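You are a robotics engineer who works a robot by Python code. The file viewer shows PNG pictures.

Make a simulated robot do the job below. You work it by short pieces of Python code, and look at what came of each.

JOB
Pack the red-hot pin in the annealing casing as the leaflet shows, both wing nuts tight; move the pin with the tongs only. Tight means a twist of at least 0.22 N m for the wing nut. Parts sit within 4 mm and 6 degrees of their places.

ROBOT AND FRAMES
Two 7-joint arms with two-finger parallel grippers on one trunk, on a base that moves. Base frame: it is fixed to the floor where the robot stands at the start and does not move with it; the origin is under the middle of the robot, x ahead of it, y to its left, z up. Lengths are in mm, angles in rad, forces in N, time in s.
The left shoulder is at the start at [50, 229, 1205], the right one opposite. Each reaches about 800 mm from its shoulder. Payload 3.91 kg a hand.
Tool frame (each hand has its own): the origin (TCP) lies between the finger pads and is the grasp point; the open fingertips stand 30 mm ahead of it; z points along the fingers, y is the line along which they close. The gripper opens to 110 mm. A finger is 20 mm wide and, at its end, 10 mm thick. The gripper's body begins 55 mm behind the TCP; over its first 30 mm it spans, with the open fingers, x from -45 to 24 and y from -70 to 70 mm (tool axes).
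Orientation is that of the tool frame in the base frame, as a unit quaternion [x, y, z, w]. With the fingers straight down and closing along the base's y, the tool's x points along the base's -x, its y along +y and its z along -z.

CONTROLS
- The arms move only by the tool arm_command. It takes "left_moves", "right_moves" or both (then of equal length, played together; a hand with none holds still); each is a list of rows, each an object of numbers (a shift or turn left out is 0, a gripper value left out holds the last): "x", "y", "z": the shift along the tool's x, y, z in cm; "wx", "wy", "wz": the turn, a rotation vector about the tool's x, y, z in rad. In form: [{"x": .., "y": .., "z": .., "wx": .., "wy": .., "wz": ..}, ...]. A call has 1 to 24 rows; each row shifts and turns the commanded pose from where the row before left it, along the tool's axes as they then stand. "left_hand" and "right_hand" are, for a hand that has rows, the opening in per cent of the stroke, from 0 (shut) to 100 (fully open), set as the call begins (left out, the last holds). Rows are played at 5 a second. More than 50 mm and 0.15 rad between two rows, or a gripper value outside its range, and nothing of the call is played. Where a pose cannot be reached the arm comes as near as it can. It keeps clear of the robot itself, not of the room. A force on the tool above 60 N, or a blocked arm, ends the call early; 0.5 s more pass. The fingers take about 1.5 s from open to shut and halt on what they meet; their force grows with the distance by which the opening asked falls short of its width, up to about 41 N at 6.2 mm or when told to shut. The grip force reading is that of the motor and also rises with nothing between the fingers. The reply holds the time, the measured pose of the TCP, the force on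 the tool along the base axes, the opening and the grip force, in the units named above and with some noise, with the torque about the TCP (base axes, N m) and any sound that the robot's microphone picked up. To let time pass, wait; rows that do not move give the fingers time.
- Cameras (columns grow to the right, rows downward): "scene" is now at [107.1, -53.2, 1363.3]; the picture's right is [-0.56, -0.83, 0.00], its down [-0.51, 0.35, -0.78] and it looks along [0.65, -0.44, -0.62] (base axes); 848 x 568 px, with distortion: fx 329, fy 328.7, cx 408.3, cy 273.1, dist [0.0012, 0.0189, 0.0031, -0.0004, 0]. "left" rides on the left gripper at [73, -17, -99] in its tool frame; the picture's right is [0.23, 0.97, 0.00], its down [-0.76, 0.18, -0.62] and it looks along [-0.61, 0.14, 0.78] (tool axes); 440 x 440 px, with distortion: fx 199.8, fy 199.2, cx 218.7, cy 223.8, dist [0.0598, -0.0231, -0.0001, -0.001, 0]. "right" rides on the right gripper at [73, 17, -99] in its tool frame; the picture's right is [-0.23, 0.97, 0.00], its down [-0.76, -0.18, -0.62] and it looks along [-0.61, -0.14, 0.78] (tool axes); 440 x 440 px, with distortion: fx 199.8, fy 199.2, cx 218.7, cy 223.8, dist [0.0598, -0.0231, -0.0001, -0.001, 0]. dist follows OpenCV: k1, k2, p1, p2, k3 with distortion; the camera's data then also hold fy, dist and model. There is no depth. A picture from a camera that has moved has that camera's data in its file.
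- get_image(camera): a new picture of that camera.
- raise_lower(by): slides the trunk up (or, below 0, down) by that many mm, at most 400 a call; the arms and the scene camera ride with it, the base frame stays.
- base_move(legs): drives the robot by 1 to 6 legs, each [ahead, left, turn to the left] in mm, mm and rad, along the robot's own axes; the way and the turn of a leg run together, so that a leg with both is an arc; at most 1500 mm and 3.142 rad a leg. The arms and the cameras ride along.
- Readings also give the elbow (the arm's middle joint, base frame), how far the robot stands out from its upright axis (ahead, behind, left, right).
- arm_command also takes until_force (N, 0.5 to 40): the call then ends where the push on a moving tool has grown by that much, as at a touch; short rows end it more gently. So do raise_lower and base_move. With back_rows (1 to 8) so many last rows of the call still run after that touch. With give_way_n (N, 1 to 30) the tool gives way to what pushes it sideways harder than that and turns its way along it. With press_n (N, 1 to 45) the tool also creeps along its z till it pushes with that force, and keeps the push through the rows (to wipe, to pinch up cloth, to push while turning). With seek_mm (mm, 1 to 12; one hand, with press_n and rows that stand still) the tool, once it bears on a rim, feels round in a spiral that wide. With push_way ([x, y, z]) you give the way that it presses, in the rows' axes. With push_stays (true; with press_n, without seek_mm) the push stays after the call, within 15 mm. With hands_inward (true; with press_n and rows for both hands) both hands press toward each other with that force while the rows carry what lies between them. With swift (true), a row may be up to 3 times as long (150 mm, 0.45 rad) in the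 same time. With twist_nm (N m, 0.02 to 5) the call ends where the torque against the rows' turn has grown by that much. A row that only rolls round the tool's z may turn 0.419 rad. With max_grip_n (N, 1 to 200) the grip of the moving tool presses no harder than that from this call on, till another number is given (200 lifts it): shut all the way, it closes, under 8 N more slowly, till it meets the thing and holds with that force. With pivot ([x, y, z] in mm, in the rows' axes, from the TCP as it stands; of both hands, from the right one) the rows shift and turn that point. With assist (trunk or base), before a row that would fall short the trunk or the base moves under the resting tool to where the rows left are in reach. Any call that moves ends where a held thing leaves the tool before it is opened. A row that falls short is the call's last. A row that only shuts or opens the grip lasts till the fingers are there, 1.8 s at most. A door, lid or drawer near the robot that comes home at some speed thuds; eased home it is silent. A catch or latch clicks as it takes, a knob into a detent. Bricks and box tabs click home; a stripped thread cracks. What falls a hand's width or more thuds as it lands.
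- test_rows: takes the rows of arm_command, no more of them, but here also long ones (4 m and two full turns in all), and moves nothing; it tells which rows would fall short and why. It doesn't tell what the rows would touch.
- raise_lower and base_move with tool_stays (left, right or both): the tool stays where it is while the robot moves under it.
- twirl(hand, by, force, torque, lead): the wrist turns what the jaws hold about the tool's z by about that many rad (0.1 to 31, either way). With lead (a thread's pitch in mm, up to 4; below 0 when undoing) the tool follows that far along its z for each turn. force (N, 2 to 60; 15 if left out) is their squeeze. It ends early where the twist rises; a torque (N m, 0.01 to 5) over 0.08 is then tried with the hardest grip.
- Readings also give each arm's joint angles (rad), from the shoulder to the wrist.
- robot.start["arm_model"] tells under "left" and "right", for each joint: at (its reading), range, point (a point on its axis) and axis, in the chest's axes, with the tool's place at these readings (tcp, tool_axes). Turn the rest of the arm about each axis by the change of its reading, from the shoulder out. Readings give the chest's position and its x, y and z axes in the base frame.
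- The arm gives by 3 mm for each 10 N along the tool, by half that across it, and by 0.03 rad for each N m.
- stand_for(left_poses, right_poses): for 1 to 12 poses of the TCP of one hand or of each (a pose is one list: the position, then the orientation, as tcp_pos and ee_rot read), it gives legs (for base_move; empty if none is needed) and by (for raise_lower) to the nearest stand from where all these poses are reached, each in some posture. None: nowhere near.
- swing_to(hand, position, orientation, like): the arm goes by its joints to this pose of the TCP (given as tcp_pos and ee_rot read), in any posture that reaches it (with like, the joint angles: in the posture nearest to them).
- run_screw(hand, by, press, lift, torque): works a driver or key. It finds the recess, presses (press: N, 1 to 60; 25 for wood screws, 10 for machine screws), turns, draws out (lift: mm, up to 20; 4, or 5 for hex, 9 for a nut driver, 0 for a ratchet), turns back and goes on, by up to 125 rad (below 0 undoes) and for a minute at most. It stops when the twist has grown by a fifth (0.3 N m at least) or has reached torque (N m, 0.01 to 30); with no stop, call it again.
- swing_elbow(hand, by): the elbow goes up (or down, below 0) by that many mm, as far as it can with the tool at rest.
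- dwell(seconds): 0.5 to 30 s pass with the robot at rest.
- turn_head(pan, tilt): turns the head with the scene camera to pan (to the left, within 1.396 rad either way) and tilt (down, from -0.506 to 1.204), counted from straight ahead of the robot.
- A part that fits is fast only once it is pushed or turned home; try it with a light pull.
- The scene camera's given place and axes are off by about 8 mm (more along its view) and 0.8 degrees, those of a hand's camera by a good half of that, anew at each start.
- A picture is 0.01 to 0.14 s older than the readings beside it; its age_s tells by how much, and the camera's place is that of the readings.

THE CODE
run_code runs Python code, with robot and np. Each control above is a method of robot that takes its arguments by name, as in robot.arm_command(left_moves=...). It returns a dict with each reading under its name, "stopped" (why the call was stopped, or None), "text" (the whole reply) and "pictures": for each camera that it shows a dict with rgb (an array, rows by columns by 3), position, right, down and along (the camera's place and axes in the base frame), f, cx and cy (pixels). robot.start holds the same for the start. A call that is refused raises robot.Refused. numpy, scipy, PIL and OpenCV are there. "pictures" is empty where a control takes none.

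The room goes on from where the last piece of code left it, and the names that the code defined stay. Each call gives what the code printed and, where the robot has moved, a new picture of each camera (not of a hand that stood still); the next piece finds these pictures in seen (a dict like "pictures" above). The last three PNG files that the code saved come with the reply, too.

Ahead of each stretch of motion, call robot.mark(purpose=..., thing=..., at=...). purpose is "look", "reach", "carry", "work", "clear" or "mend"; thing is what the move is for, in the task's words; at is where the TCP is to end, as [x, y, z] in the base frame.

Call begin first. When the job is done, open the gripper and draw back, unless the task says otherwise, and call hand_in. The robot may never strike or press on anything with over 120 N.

Request:
begin()

```text
The code runs in /workdir/runs/start0.
time_s: 0.0
left_tcp_pos: [500.4, 343.6, 1102.6]
left_ee_rot: [-0.001, 1.0, 0.0, 0.0]
left_wrist_force: [0.0, 0.0, 0.0]
left_wrist_torque: [0.01, -0.01, 0.03]
left_finger_gap: 110.0
left_gripper_force: 0.1
left_joint angles: [1.71, 0.983, -1.494, 1.504, -1.504, 1.768, -2.609]
left_elbow: [238.5, 473.9, 1235.7]
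right_tcp_pos: [352.5, -399.2, 1126.0]
right_ee_rot: [0.0, 1.0, 0.0, 0.0]
right_wrist_force: [0.1, 0.4, 0.0]
right_wrist_torque: [0.02, -0.01, -0.01]
right_finger_gap: 110.0
right_gripper_force: 0.0
right_joint angles: [-0.141, 1.845, 0.342, 1.995, -1.243, 1.63, -2.641]
right_elbow: [81.3, -526.2, 1292.9]
trunk travel left (down, up): [-425.0, 78.0]
robot x, y, heading: [2.0, 1.9, 0.003]
stands out: [547.0, 295.0, 538.0, 594.0]
chest position: [-1.3, -0.8, 1205.8]
chest axes: [[1.0, 0.0, 0.0], [0.0, 1.0, 0.0], [0.0, 0.0, 1.0]]
head pan, tilt: [-0.6, 0.672]
at 0 s; pictures: scene, right, left
```

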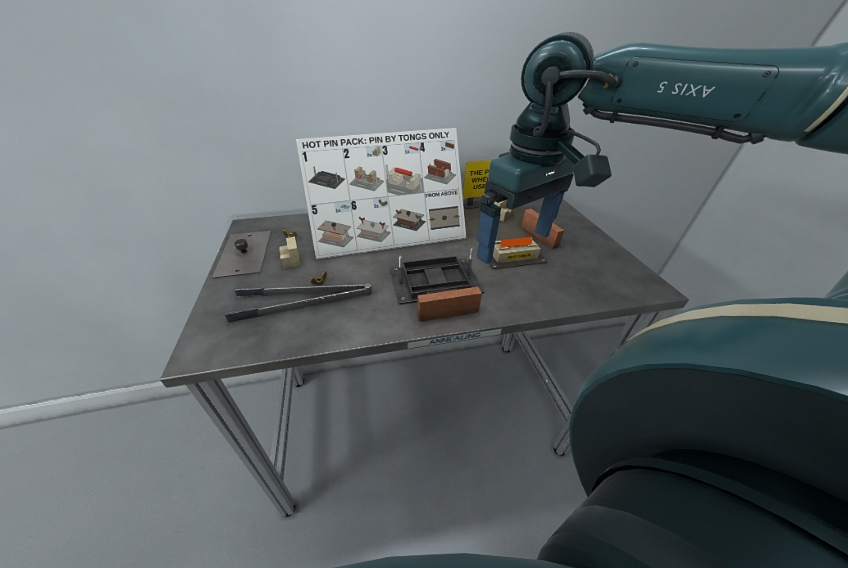

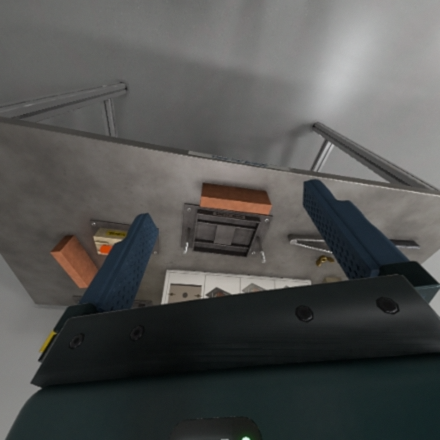

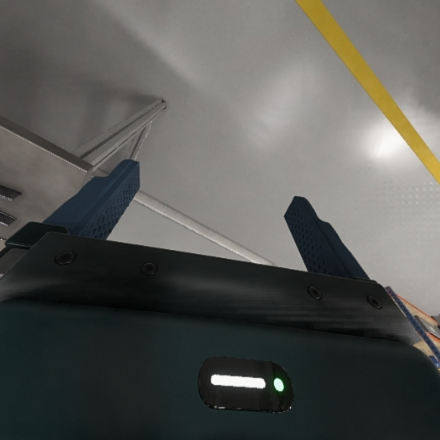

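```python
from PIL import Image
import cv2, os
print(robot.start.keys())
print(robot.start['text'])
print({k:(v if k!='rgb' else v.shape) for k,v in robot.start['pictures']['scene'].items()})
print(robot.start['arm_model'])
def crop(img,box,s,name):
    im=Image.fromarray(img).crop(box); im=im.resize((int(im.width*s),int(im.height*s)),Image.BICUBIC); im.save(name)
sc=robot.start['pictures']['scene']['rgb']
crop(sc,(285,120,505,270),6,'a.png')
crop(sc,(200,200,400,340),6,'b.png')
crop(sc,(380,190,580,330),6,'c.png')
print(os.listdir('.'))
```

```text
dict_keys(['stopped', 'text', 'time_s', 'left_tcp_pos', 'left_ee_rot', 'left_wrist_force', 'left_wrist_torque', 'left_finger_gap', 'left_gripper_force', 'left_joint angles', 'left_elbow', 'right_tcp_pos', 'right_ee_rot', 'right_wrist_force', 'right_wrist_torque', 'right_finger_gap', 'right_gripper_force', 'right_joint angles', 'right_elbow', 'trunk travel left (down, up)', 'robot x, y, heading', 'stands out', 'chest position', 'chest axes', 'head pan, tilt', 'pictures', 'arm_model'])
time_s: 0.0
left_tcp_pos: [500.4, 343.6, 1102.6]
left_ee_rot: [-0.001, 1.0, 0.0, 0.0]
left_wrist_force: [0.0, 0.0, 0.0]
left_wrist_torque: [0.01, -0.01, 0.03]
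left_finger_gap: 110.0
left_gripper_force: 0.1
left_joint angles: [1.71, 0.983, -1.494, 1.504, -1.504, 1.768, -2.609]
left_elbow: [238.5, 473.9, 1235.7]
right_tcp_pos: [352.5, -399.2, 1126.0]
right_ee_rot: [0.0, 1.0, 0.0, 0.0]
right_wrist_force: [0.1, 0.4, 0.0]
right_wrist_torque: [0.02, -0.01, -0.01]
right_finger_gap: 110.0
right_gripper_force: 0.0
right_joint angles: [-0.141, 1.845, 0.342, 1.995, -1.243, 1.63, -2.641]
right_elbow: [81.3, -526.2, 1292.9]
trunk travel left (down, up): [-425.0, 78.0]
robot x, y, heading: [2.0, 1.9, 0.003]
stands out: [547.0, 295.0, 538.0, 594.0]
chest position: [-1.3, -0.8, 1205.8]
chest axes: [[1.0, 0.0, 0.0], [0.0, 1.0, 0.0], [0.0, 0.0, 1.0]]
head pan, tilt: [-0.6, 0.672]
{'position': array([ 107.1,  -53.2, 1363.3]), 'right': array([-0.5644, -0.8255,  0.    ]), 'down': array([-0.5142,  0.3515, -0.7823]), 'along': array([ 0.6458, -0.4415, -0.6228]), 'f': 329.0, 'cx': 408.3, 'cy': 273.1, 'fy': 328.7, 'dist': array([ 0.0012,  0.0189,  0.0031, -0.0004,  0.    ]), 'model': 'radial', 'age_s': 0.099, 'rgb': (568, 848, 3)}
{'left': {'at': [1.7099, 0.98332, -1.49453, 1.50465, -1.50517, 1.76715, -2.60944], 'range': [[-1.15192, 2.96706], [-0.40143, 2.56563], [-2.56563, 2.56563], [0.03491, 2.51327], [-2.86234, 2.86234], [-2.00713, 2.00713], [-3.00197, 3.00197]], 'point': [[50.0, 164.6, 0.0], [50.0, 229.0, 0.0], [101.1, 306.4, 7.1], [236.4, 476.0, 27.6], [327.5, 445.6, 47.6], [500.0, 344.4, 87.5], [500.0, 344.3, 32.5]], 'axis': [[0.0, -1.0, 0.0], [-0.1386, 0.0, 0.9904], [-0.5489, -0.8323, -0.0768], [0.201, -0.0423, -0.9787], [-0.8458, 0.4965, -0.1952], [0.5063, 0.8624, -0.0002], [0.0, 0.0002, 1.0]], 'slides': [False, False, False, False, False, False, False], 'tcp': [500.0, 344.3, -102.5], 'tool_axes': [[-1.0, -0.0013, 0.0], [-0.0013, 1.0, -0.0002],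 [0.0, -0.0002, -1.0]]}, 'right': {'at': [-0.14172, 1.84534, 0.34191, 1.99456, -1.24285, 1.63031, -2.64103], 'range': [[-1.15192, 2.96706], [-0.40143, 2.56563], [-2.56563, 2.56563], [0.03491, 2.51327], [-2.86234, 2.86234], [-2.00713, 2.00713], [-3.00197, 3.00197]], 'point': [[50.0, -164.6, 0.0], [50.0, -229.0, 0.0], [53.6, -318.5, 25.0], [81.4, -525.6, 86.9], [174.3, -496.4, 99.1], [353.0, -398.8, 111.2], [353.0, -398.8, 56.2]], 'axis': [[0.0, -1.0, 0.0], [-0.99, 0.0, 0.1413], [0.0383, -0.9625, 0.2684], [-0.2038, 0.2554, 0.9451], [0.876, 0.4786, 0.0595], [-0.4795, 0.8775, 0.0003], [-0.0002, 0.0003, -1.0]], 'slides': [False, False, False, False, False, False, False], 'tcp': [352.9, -398.7, -78.8], 'tool_axes': [[-1.0, 0.0005, 0.0002], [0.0005, 1.0, 0.0003], [-0.0002, 0.0003, -1.0]]}}
['now.json', '.link', '.new', 'a.png', '.mark', 'c.png', '.shown', 'printed.txt', 'pics', 'b.png']
at 0 s; pictures: a.png, b.png, c.png
```

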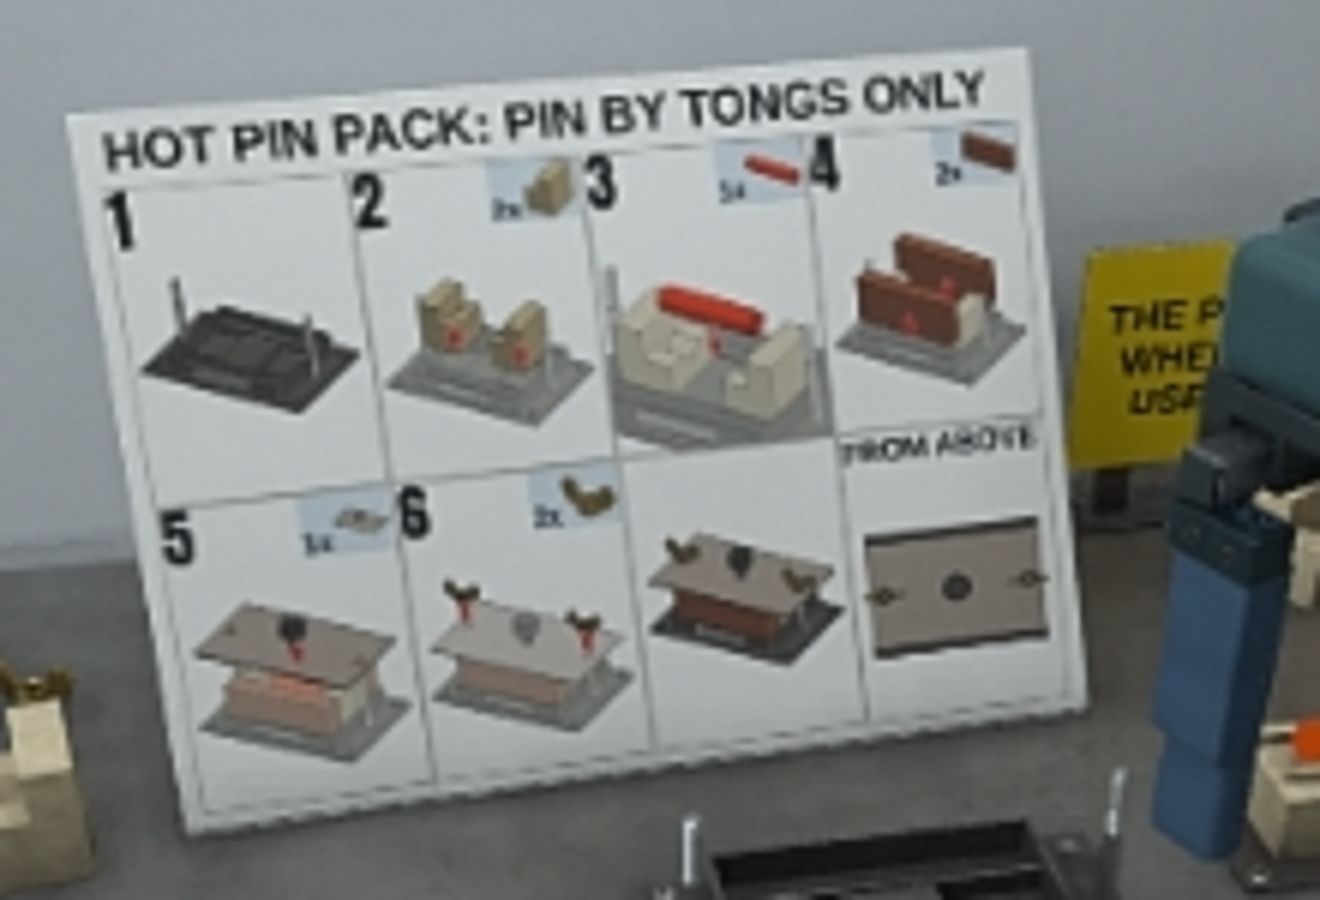

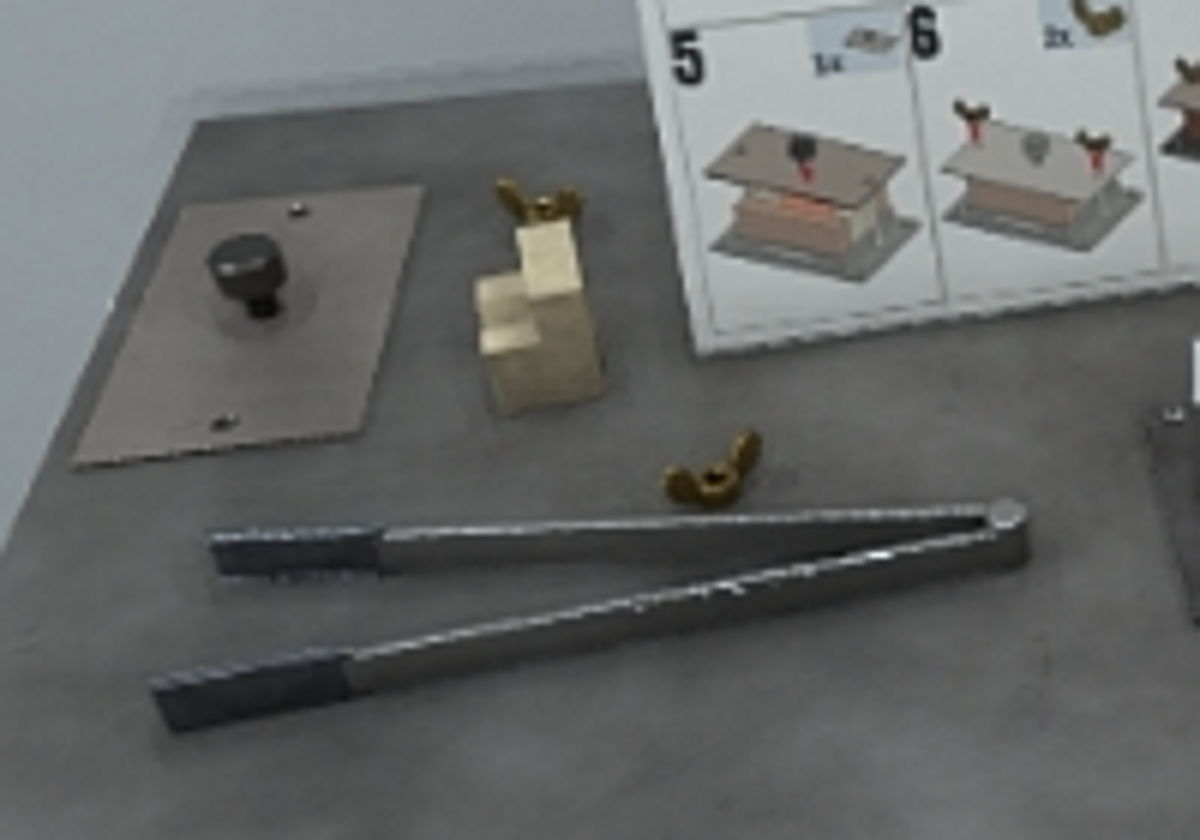

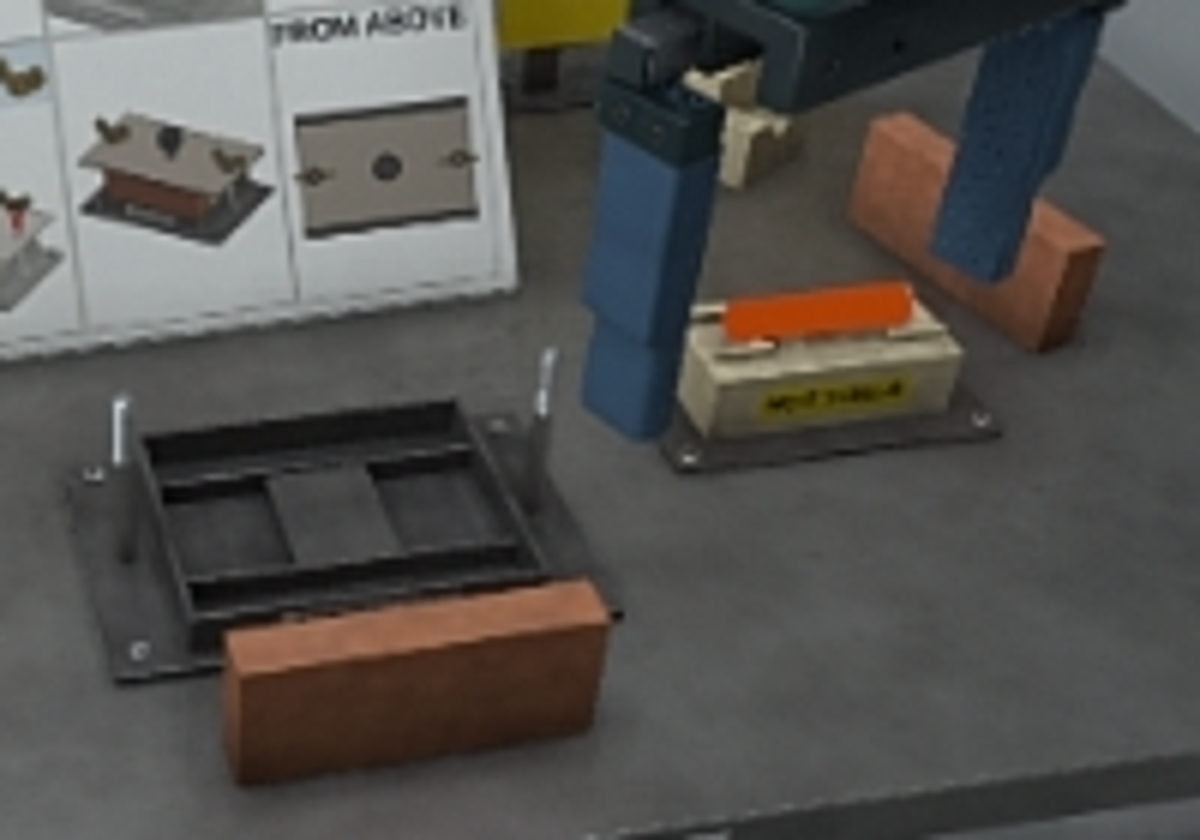

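```python
import time
from scipy.spatial.transform import Rotation as Rot
def K_of(c): return np.array([[c['f'],0,c['cx']],[0,c.get('fy',c['f']),c['cy']],[0,0,1.]])
def Rc(c):
    M=np.array([c['right'],c['down'],c['along']]).T
    u,s,vt=np.linalg.svd(M); return u@vt
def ray(c,uv):
    p=cv2.undistortPoints(np.array([[uv]],float),K_of(c),np.array(c['dist'],float))[0,0]
    d=Rc(c)@np.array([p[0],p[1],1.]); return np.array(c['position'],float),d/np.linalg.norm(d)
def onz(c,uv,z):
    o,d=ray(c,uv); return o+d*(z-o[2])/d[2]
def proj(c,P):
    P=np.atleast_2d(np.array(P,float)); q=(P-np.array(c['position']))@Rc(c)
    uv,_=cv2.projectPoints(q,np.zeros(3),np.zeros(3),K_of(c),np.array(c['dist'],float)); return uv[:,0]
def tri(*obs):
    A=np.zeros((3,3));b=np.zeros(3);rs=[ray(c,uv) for c,uv in obs]
    for o,d in rs:
        M=np.eye(3)-np.outer(d,d);A+=M;b+=M@o
    p=np.linalg.solve(A,b); return p,[round(np.linalg.norm(np.cross(p-o,d)),1) for o,d in rs]
def avg(cam,n=6):
    ims=[robot.get_image(camera=cam)['pictures'][cam] for i in range(n)]
    c=dict(ims[-1]); c['rgb']=np.mean([i['rgb'].astype(float) for i in ims],0).round().astype(np.uint8); return c
def zoom(c,box,s,name,gain=1.0,gamma=1.0,grid=10):
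    from PIL import ImageDraw
    img=c['rgb'] if isinstance(c,dict) else c
    img=(255*np.clip(img/255.*gain,0,1)**gamma).astype(np.uint8)
    im=Image.fromarray(img).crop(box); im=im.resize((int(im.width*s),int(im.height*s)),Image.BICUBIC)
    d=ImageDraw.Draw(im)
    if grid:
        for u in range((box[0]//grid+1)*grid,box[2],grid):
            x=(u+0.5-box[0])*s; d.line([(x,0),(x,8)],fill=(255,255,0)); 
            if u%(2*grid)==0: d.text((x+2,8),str(u),fill=(255,255,0))
        for v in range((box[1]//grid+1)*grid,box[3],grid):
            y=(v+0.5-box[1])*s; d.line([(0,y),(8,y)],fill=(255,255,0)); 
            if v%(2*grid)==0: d.text((10,y-5),str(v),fill=(255,255,0))
    im.save(name); return im
t=time.time()
S0=avg('scene'); R0=avg('right')
print(time.time()-t)
r=robot.get_image(camera='right'); print(r['text'])
zoom(R0,(40,160,240,320),6,'a.png',gamma=0.8)
zoom(R0,(240,160,440,320),6,'b.png',gamma=0.8)
zoom(S0,(295,140,465,260),8,'c.png')
```

```text
6.725353240966797
taken
at 0 s; pictures: a.png, b.png, c.png
```

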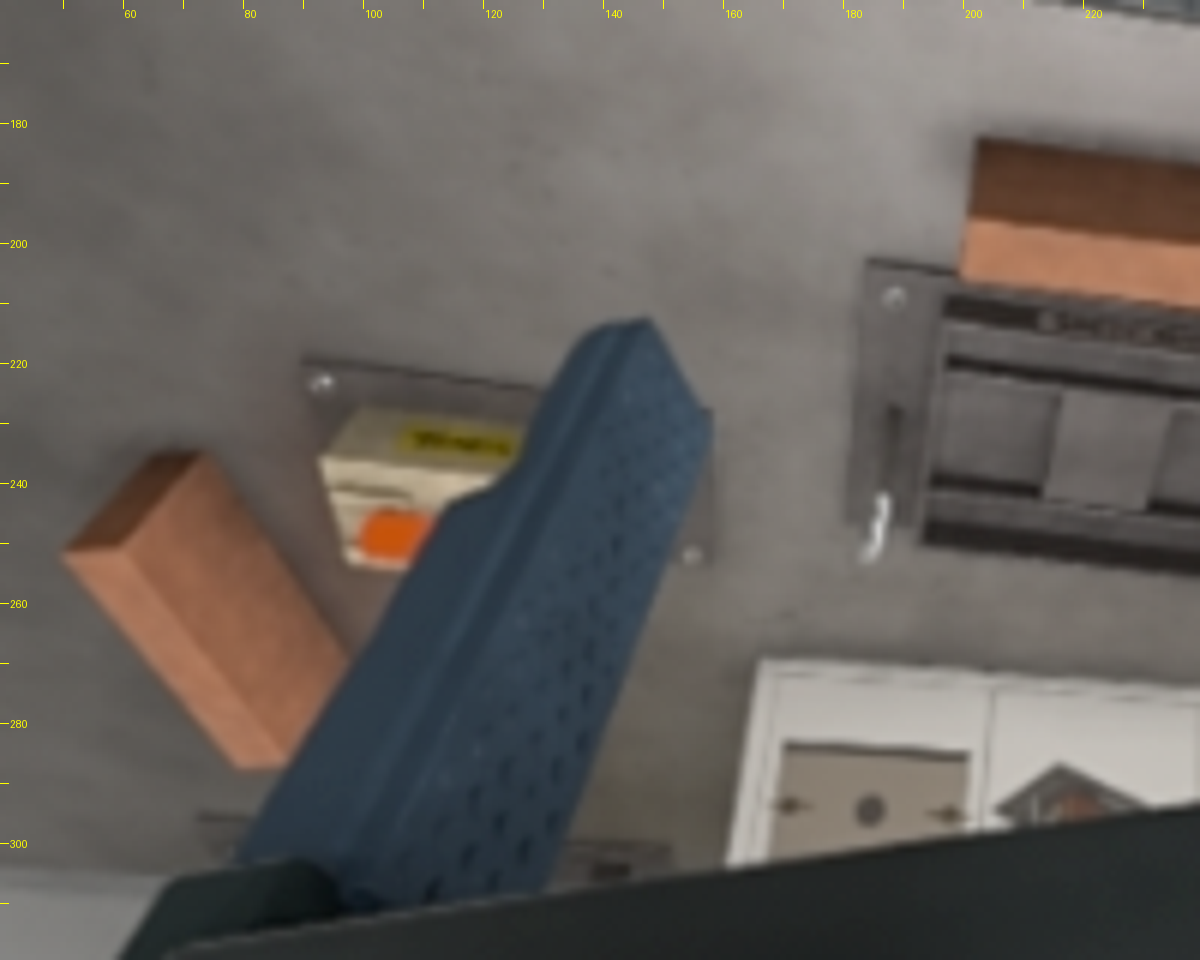

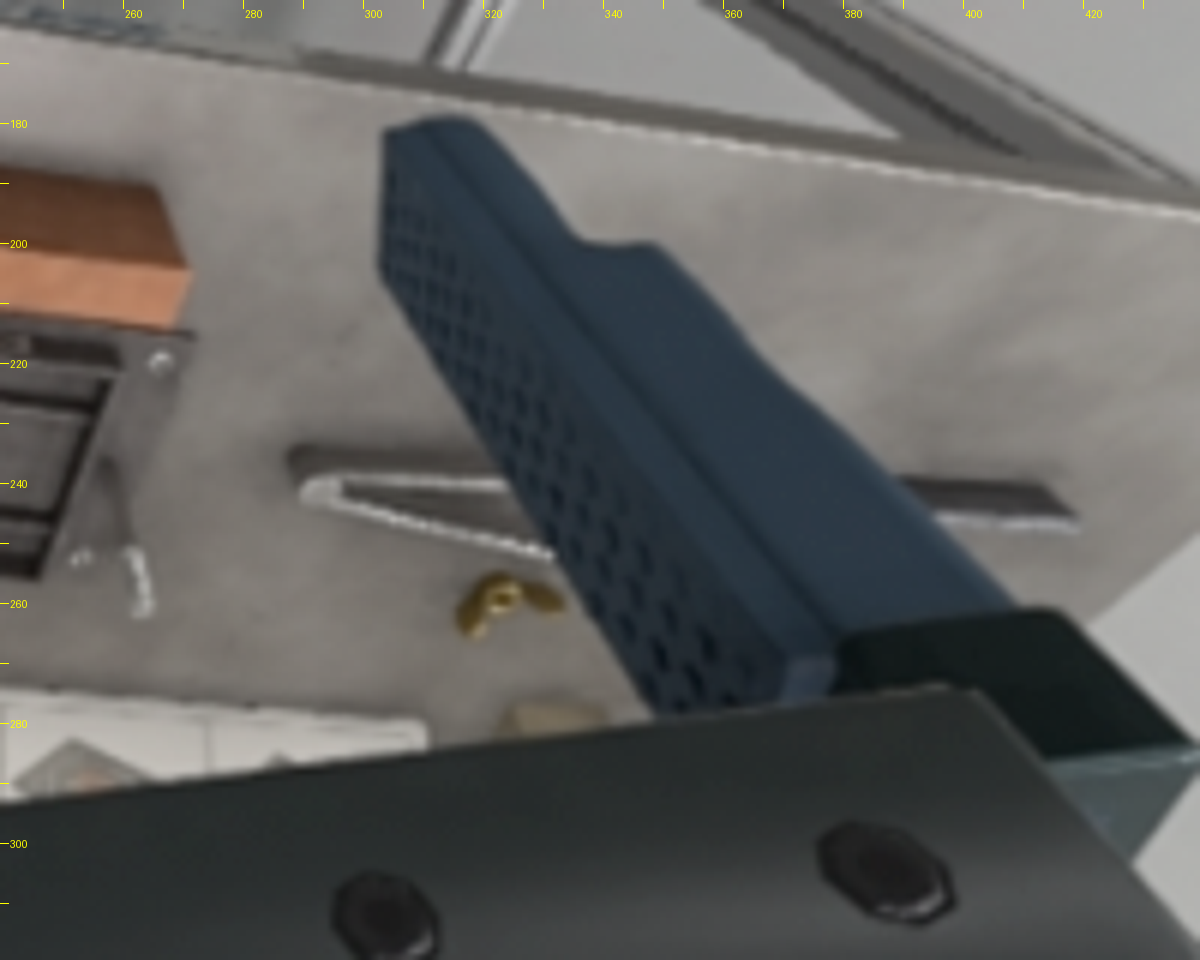

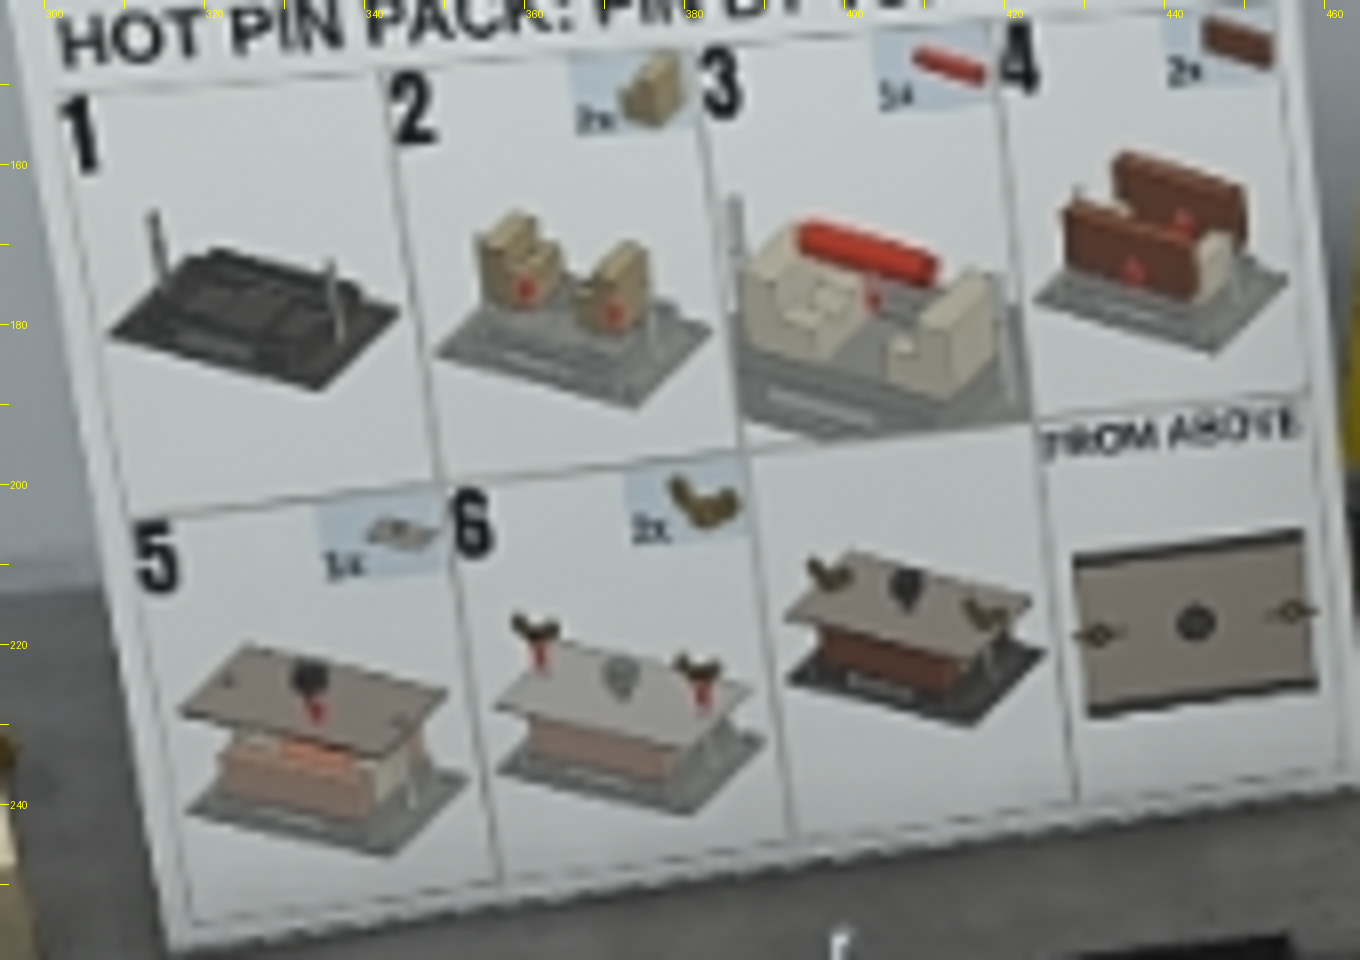

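```python
for n,a,b in [('FL bolt',(402.8,297.8),(266.2,219.8)),('BL bolt',(395.3,268.2),(252.8,252.5)),('studL',(399.8,255.8),(263.7,261.2)),('studR',(471,247.8),(184.5,252)),('cradle FR',(543.2,259.3),(93.2,223)),('hinge',(367.3,285.0),(292.8,241)),('nut',(318.8,279.3),(323.5,259)),('brickFL top',(419.5,301.8),(270.7,204)),('brickFR top',(481.2,293.3),(200.8,195.5))]:
    print(n,tri((S0,a),(R0,b)))
zoom(S0,(150,200,380,400),5,'a.png')
zoom(S0,(380,190,700,360),4,'b.png')
```

```text
FL bolt (array([ 556.68187859, -342.01828905,  875.81250391]), [np.float64(6.4), np.float64(6.4)])
BL bolt (array([ 648.2208834 , -382.50791306,  881.25301866]), [np.float64(5.4), np.float64(5.4)])
studL (array([ 597.82212702, -364.31372696,  954.9799818 ]), [np.float64(5.2), np.float64(5.2)])
studR (array([ 532.10331573, -508.43697683,  958.17571624]), [np.float64(6.2), np.float64(6.2)])
cradle FR (array([ 481.05920053, -717.00013404,  870.88184093]), [np.float64(8.8), np.float64(8.8)])
hinge (array([ 618.98133473, -290.63816886,  892.49952508]), [np.float64(5.1), np.float64(5.1)])
nut (array([ 711.93128182, -213.8287379 ,  881.12499901]), [np.float64(4.7), np.float64(4.7)])
brickFL top (array([ 488.11789987, -336.52360728,  919.24781866]), [np.float64(5.6), np.float64(5.6)])
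brickFR top (array([ 441.23157521, -454.85726096,  917.69217199]), [np.float64(7.7), np.float64(7.7)])
at 0 s; pictures: a.png, b.png
```

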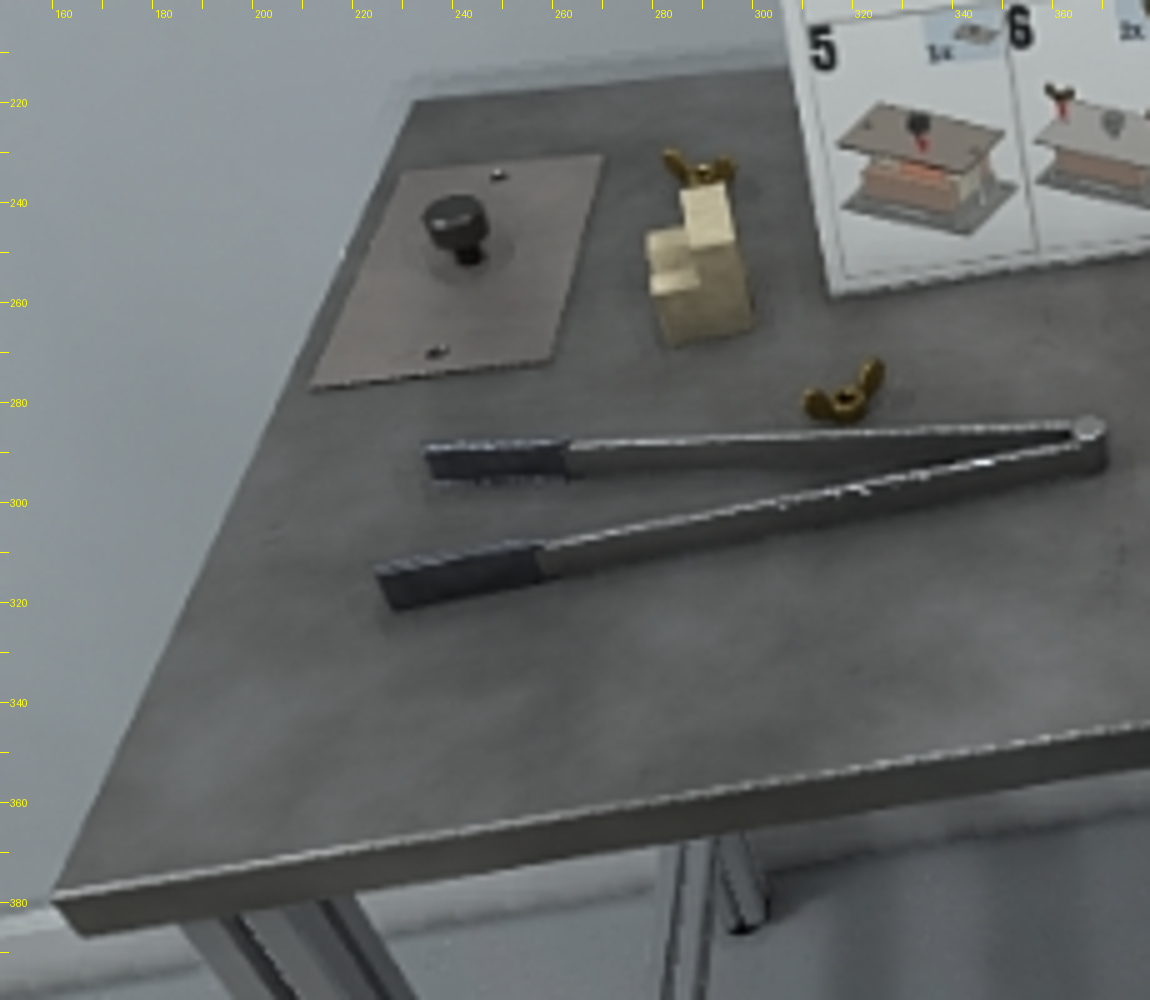

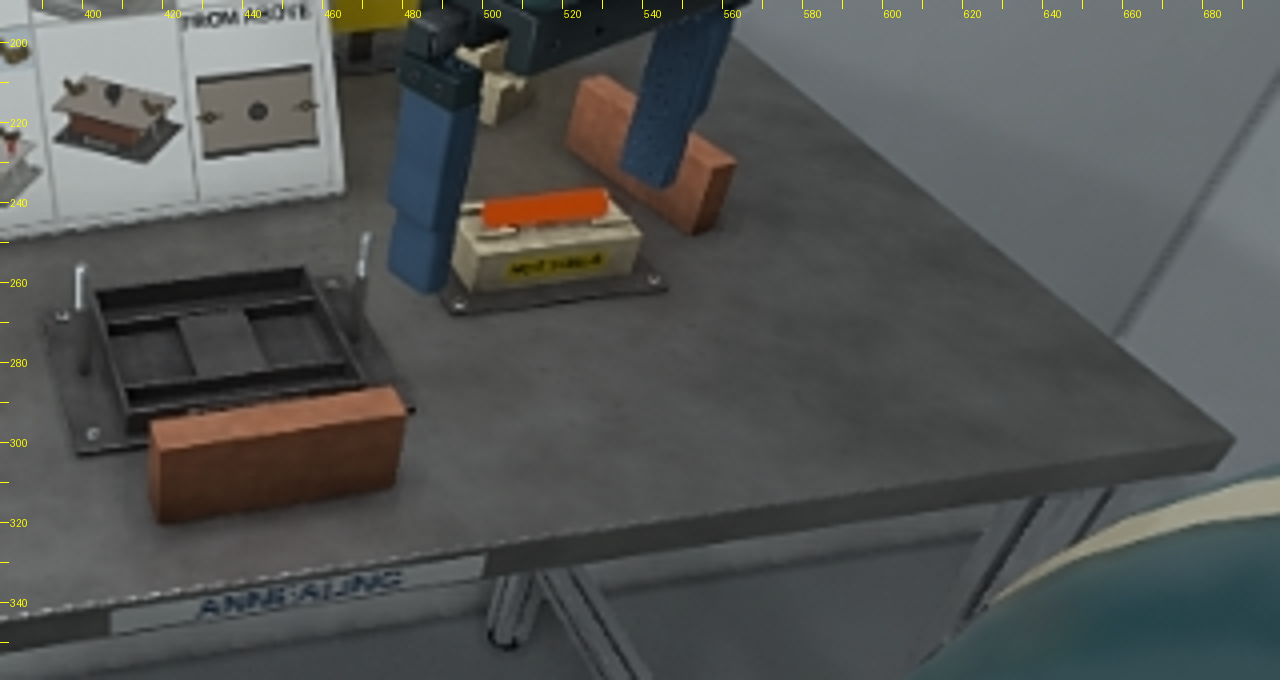

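```python
from PIL import ImageDraw
def topview(c,z,xr,yr,s,name=None,ang=0,org=(0,0),grid=50,gamma=0.8):
    # picture: up = +x', left = +y' ; frame rotated by ang about org
    xs=np.arange(xr[1],xr[0],-1/s); ys=np.arange(yr[1],yr[0],-1/s)
    X,Y=np.meshgrid(xs,ys,indexing='ij')
    ca,sa=np.cos(ang),np.sin(ang)
    P=np.stack([org[0]+ca*X-sa*Y,org[1]+sa*X+ca*Y,np.full_like(X,z)],-1).reshape(-1,3)
    q=(P-np.array(c['position']))@Rc(c)
    x=q[:,0]/q[:,2];y=q[:,1]/q[:,2];k=c['dist'];r2=x*x+y*y;f=1+k[0]*r2+k[1]*r2*r2+k[4]*r2**3
    xd=x*f+2*k[2]*x*y+k[3]*(r2+2*x*x); yd=y*f+k[2]*(r2+2*y*y)+2*k[3]*x*y
    u=(c['f']*xd+c['cx']);v=(c.get('fy',c['f'])*yd+c['cy'])
    bad=(q[:,2]<=0)|(r2>3.2); u[bad]=-10;v[bad]=-10
    img=cv2.remap(c['rgb'],u.reshape(X.shape).astype(np.float32),v.reshape(X.shape).astype(np.float32),cv2.INTER_CUBIC)
    img=(255*(img/255.)**gamma).astype(np.uint8)
    im=Image.fromarray(img); d=ImageDraw.Draw(im)
    if grid:
        for gx in np.arange(np.ceil(xr[0]/grid)*grid,xr[1],grid):
            py=(xr[1]-gx)*s; d.text((2,py-5),str(int(gx)),fill=(255,255,0))
            for gy in np.arange(np.ceil(yr[0]/grid)*grid,yr[1],grid):
                px=(yr[1]-gy)*s; d.line([(px-2,py),(px+2,py)],fill=(0,255,255)); d.line([(px,py-2),(px,py+2)],fill=(0,255,255))
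        for gy in np.arange(np.ceil(yr[0]/grid)*grid,yr[1],grid):
            d.text(((yr[1]-gy)*s-8,2),str(int(gy)),fill=(255,255,0))
    if name: im.save(name)
    return im
topview(S0,868,(0,1150),(-1300,150),0.9,'a.png',grid=100)
for uv in [(160,379.5),(688.5,299),(232.5,220),(560,197)]: print(onz(S0,uv,868))
```

```text
[620.36303003 109.29195    868.        ]
[ 202.19194884 -859.88150645  868.        ]
[1136.04767026 -111.39862208  868.        ]
[  674.18699651 -1068.38447787   868.        ]
at 0 s; pictures: a.png
```

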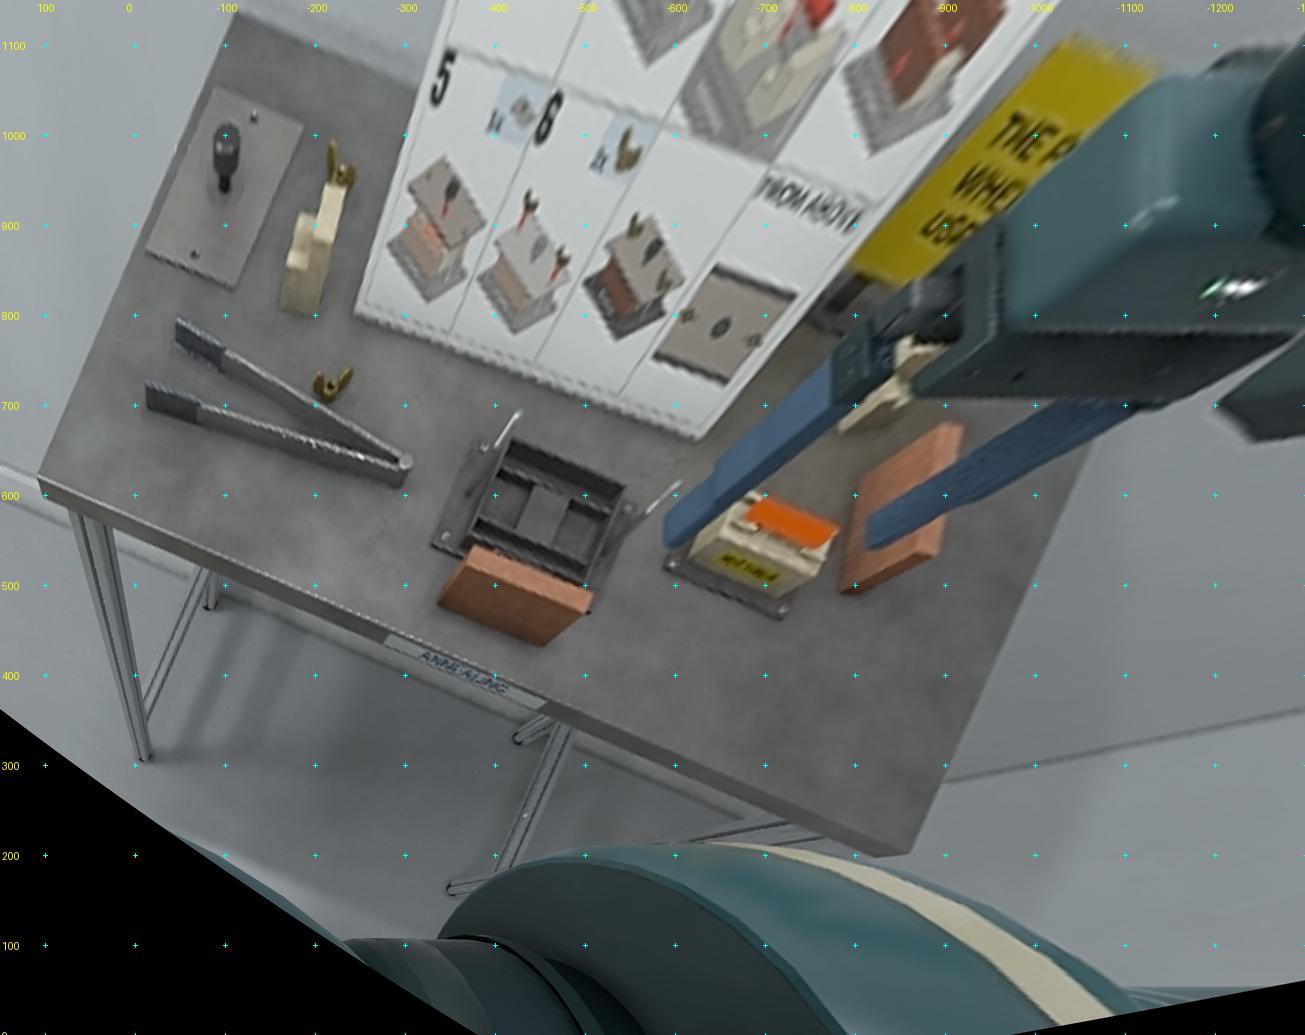

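```python
from scipy.optimize import least_squares
TH=-0.407; TO=np.array([411.,-375.])
RT=Rot.from_euler('z',TH).as_matrix()
def T2B(p): p=np.array(p,float); return RT@p+np.array([TO[0],TO[1],0])
def B2T(p): return RT.T@(np.array(p,float)-np.array([TO[0],TO[1],0]))
bl=onz(S0,(315.5,258.5),868);br=onz(S0,(465.5,237.5),868)
def res(x):
    e=(br-bl)/np.linalg.norm(br-bl); n=np.cross([0,0,1],e)
    v=n*x[0]+np.array([0,0,x[1]])
    return (proj(S0,[bl+v,br+v])-np.array([(296,138.5),(456,127.5)])).ravel()
s=least_squares(res,[50,250]);print(s.x,s.fun,B2T(bl),B2T(br))
for n,uv,z in [('lid knob',(243,250.5),871),('nut2',(290,235.5),875),('nut1',(318.8,279.3),880),('V1',(291,262),868),('V2',(503,217),868),('brick2',(538,235),868),('pin',(515,241.5),925),('hinge',(367.3,285),890),('tipA',(224.5,313),890),('tipB',(234,288),890),('casing',(434,274),882)]:
    print(n,B2T(onz(S0,uv,z)).round())
def Rdown(yawT,tilt=0):
    # fingers down; yawT=0: closing along table y', tool x along -x'
    return RT@Rot.from_euler('z',yawT).as_matrix()@np.diag([-1.,1,-1])
def pose(pT,R): return list(T2B(pT))+list(Rot.from_matrix(R).as_quat())
for L,Rr in [([pose((431,348,890),Rdown(0)),pose((165,80,960),Rdown(0))],[pose((428,-289,900),Rdown(0)),pose((165,-80,960),Rdown(0))]),([pose((600,200,890),Rdown(0))],[pose((600,-200,900),Rdown(0))]),([pose((300,348,890),Rdown(0))],[pose((300,-289,900),Rdown(0))])]:
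    r=robot.stand_for(left_poses=L,right_poses=Rr); print({k:v for k,v in r.items() if k!='pictures'})
```

```text
[141.8319477  256.39242975] [-0.97639663  0.24418011 -0.22712988 -0.06231709] [308.91726087 277.67762715 868.        ] [ 330.89906962 -131.87626782  868.        ]
lid knob [378. 465. 871.]
nut2 [424. 349. 875.]
nut1 [207. 266. 880.]
V1 [306. 338. 868.]
V2 [ 421. -284.  868.]
brick2 [ 305. -338.  868.]
pin [ 206. -209.  925.]
hinge [153. 158. 890.]
tipA [123. 446. 890.]
tipB [200. 444. 890.]
casing [172.   1. 882.]
{'stopped': None, 'text': 'legs: [[300.0, -300.0, 0.0], [0.0, 0.0, -0.262]]\nby: -100.0', 'legs': [[300.0, -300.0, 0.0], [0.0, 0.0, -0.262]], 'by': -100.0}
{'stopped': None, 'text': 'legs: None\nby: None', 'legs': None, 'by': None}
{'stopped': None, 'text': 'legs: [[300.0, -225.0, 0.0], [0.0, 0.0, -0.262]]\nby: 0.0', 'legs': [[300.0, -225.0, 0.0], [0.0, 0.0, -0.262]], 'by': 0.0}
at 0 s; pictures: scene
```

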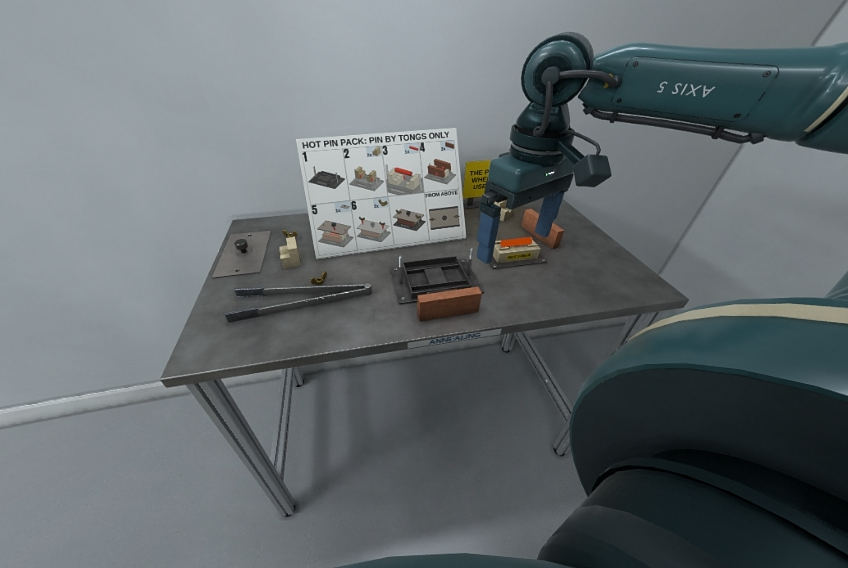

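```python
def q(L,Rr):
    r=robot.stand_for(left_poses=L,right_poses=Rr)
    if r['legs'] is None: return None
    p=np.sum([l for l in r['legs']],0) if r['legs'] else np.zeros(3)
    return r['legs'],r['by'],B2T([p[0],p[1],0]).round()
for x in [350,400,450,480,510,540,570]:
    print(x,q([pose((x,200,890),Rdown(0))],[pose((x,-200,900),Rdown(0))]))
Rd=np.diag([-1.,1,-1]);qq=list(Rot.from_matrix(Rd).as_quat())
for x in [800,1000,1200,1400]:
    print(x,q([[x,800,890]+qq],[[x,400,890]+qq]))
```

```text
350 ([[300.0, -300.0, 0.0], [0.0, 0.0, -0.262]], 0.0, array([-132.,   25.,    0.]))
400 ([[300.0, -300.0, 0.0], [0.0, 0.0, -0.262]], -100.0, array([-132.,   25.,    0.]))
450 ([[300.0, -300.0, 0.0], [0.0, 0.0, -0.262]], -100.0, array([-132.,   25.,    0.]))
480 None
510 None
540 None
570 None
800 ([[375.0, 375.0, 0.0]], 0.0, array([-330.,  674.,    0.]))
1000 ([[525.0, 450.0, 0.0]], 0.0, array([-222.,  803.,    0.]))
1200 ([[750.0, 450.0, 0.0]], 0.0, array([-15., 892.,   0.]))
1400 ([[900.0, 525.0, 0.0]], 0.0, array([  93., 1020.,    0.]))
at 0 s; pictures: scene
```

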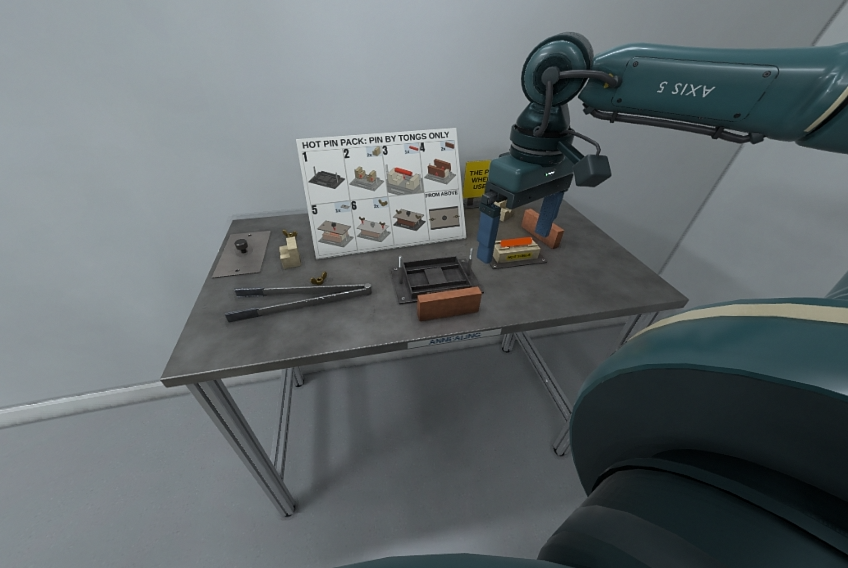

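```python
goal=T2B((-180,25,0))[:2]; th=TH
V=np.array([[np.sin(th)/th,-(1-np.cos(th))/th],[(1-np.cos(th))/th,np.sin(th)/th]])
al=np.linalg.solve(V,goal); print(goal,al)
robot.mark(purpose='reach',thing='stand at the table for the V-blocks and casing',at=[float(v) for v in T2B((320,369,1102))])
r=robot.base_move(legs=[[float(al[0]),float(al[1]),th]]); print(r['text'])
robot.mark(purpose='look',thing='casing, leaflet and parts',at=[float(v) for v in r['left_tcp_pos']])
r=robot.turn_head(pan=0.0,tilt=1.0); print(r['text'])
last=r
```

```text
[ 255.60015044 -280.78807529] [ 309.20241835 -224.88667932]
time_s: 2.7
left_tcp_pos: [849.7, -160.5, 1101.5]
left_ee_rot: [0.2, 0.98, 0.0, 0.0]
left_wrist_force: [-0.1, 0.0, 0.0]
left_wrist_torque: [0.0, 0.0, 0.01]
left_finger_gap: 110.0
left_gripper_force: 0.1
left_joint angles: [1.71, 0.983, -1.494, 1.504, -1.506, 1.768, -2.609]
left_elbow: [657.6, 60.5, 1233.2]
right_tcp_pos: [421.6, -785.4, 1126.8]
right_ee_rot: [0.201, 0.98, 0.0, 0.0]
right_wrist_force: [0.7, -0.1, 0.3]
right_wrist_torque: [0.01, 0.0, -0.03]
right_finger_gap: 110.0
right_gripper_force: 0.0
right_joint angles: [-0.141, 1.845, 0.342, 1.995, -1.243, 1.63, -2.641]
right_elbow: [122.4, -799.1, 1292.1]
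trunk travel left (down, up): [-425.0, 78.0]
robot x, y, heading: [252.7, -278.8, -0.407]
stands out: [547.0, 295.0, 538.0, 594.0]
chest position: [254.8, -279.3, 1205.5]
chest axes: [[0.9194, -0.3933, 0.0001], [0.3933, 0.9194, -0.0004], [0.0001, 0.0004, 1.0]]
head pan, tilt: [-0.6, 0.672]
time_s: 4.1
left_tcp_pos: [849.0, -162.5, 1101.5]
left_ee_rot: [0.2, 0.98, 0.0, 0.0]
left_wrist_force: [0.1, -0.3, 0.5]
left_wrist_torque: [0.02, 0.01, 0.04]
left_finger_gap: 110.0
left_gripper_force: 0.0
left_joint angles: [1.71, 0.983, -1.494, 1.504, -1.504, 1.768, -2.609]
left_elbow: [659.0, 63.5, 1232.1]
right_tcp_pos: [421.8, -787.3, 1125.6]
right_ee_rot: [0.201, 0.98, 0.0, 0.0]
right_wrist_force: [0.7, 0.5, 0.9]
right_wrist_torque: [0.02, 0.01, -0.01]
right_finger_gap: 110.0
right_gripper_force: 0.1
right_joint angles: [-0.141, 1.845, 0.342, 1.995, -1.243, 1.63, -2.641]
right_elbow: [122.4, -799.1, 1292.1]
trunk travel left (down, up): [-425.0, 78.0]
robot x, y, heading: [253.0, -279.3, -0.407]
stands out: [547.0, 295.0, 538.0, 594.0]
chest position: [254.8, -281.7, 1205.4]
chest axes: [[0.9193, -0.3935, 0.0], [0.3935, 0.9193, 0.0], [0.0, 0.0, 1.0]]
head pan, tilt: [0.0, 1.002]
at 4 s; pictures: scene, right, left
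```

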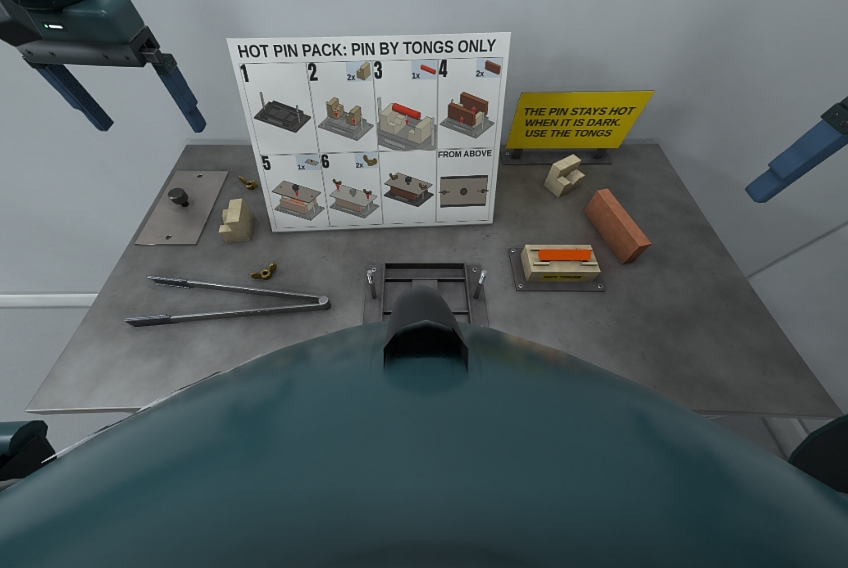

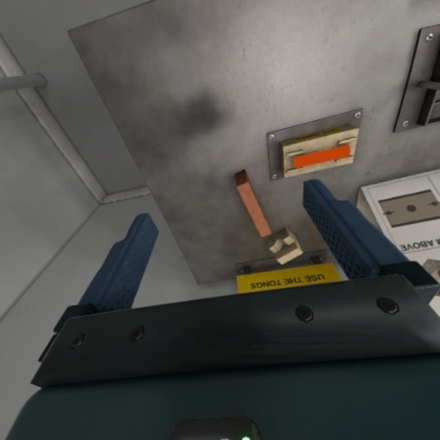

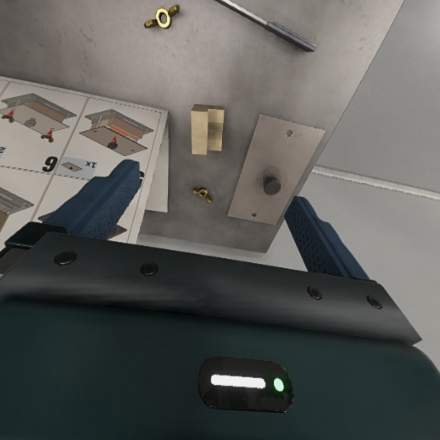

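```python
def avg(cam,n=5):
    ims=[robot.get_image(camera=cam)['pictures'][cam] for i in range(n)]
    c=dict(ims[-1]); c['rgb']=np.mean([i['rgb'].astype(float) for i in ims],0).round().astype(np.uint8)
    for k in ['position','right','down','along']: c[k]=np.mean([i[k] for i in ims],0)
    c['sd']=np.std([i['position'] for i in ims],0); c['cam']=cam
    return c
S0['cam']='scene';R0['cam']='right'
S1=avg('scene');R1=avg('right');L1=avg('left')
print(S1['sd'],R1['sd'],L1['sd'],S1['position'],R1['position'],L1['position'])
print(robot.get_image(camera='left').keys())
zoom(S1,(225,25,515,240),5,'a.png',grid=0)
zoom(S1,(490,140,670,300),7,'b.png')
zoom(S1,(115,155,345,335),6,'c.png')
```

```text
[0. 0. 0.] [0. 0. 0.] [0. 0. 0.] [ 350.8 -322.3 1335.2] [ 362.8 -742.8 1226.1] [ 775.8 -148.2 1201.4]
dict_keys(['stopped', 'text', 'taken', 'pictures'])
at 4 s; pictures: a.png, b.png, c.png
```

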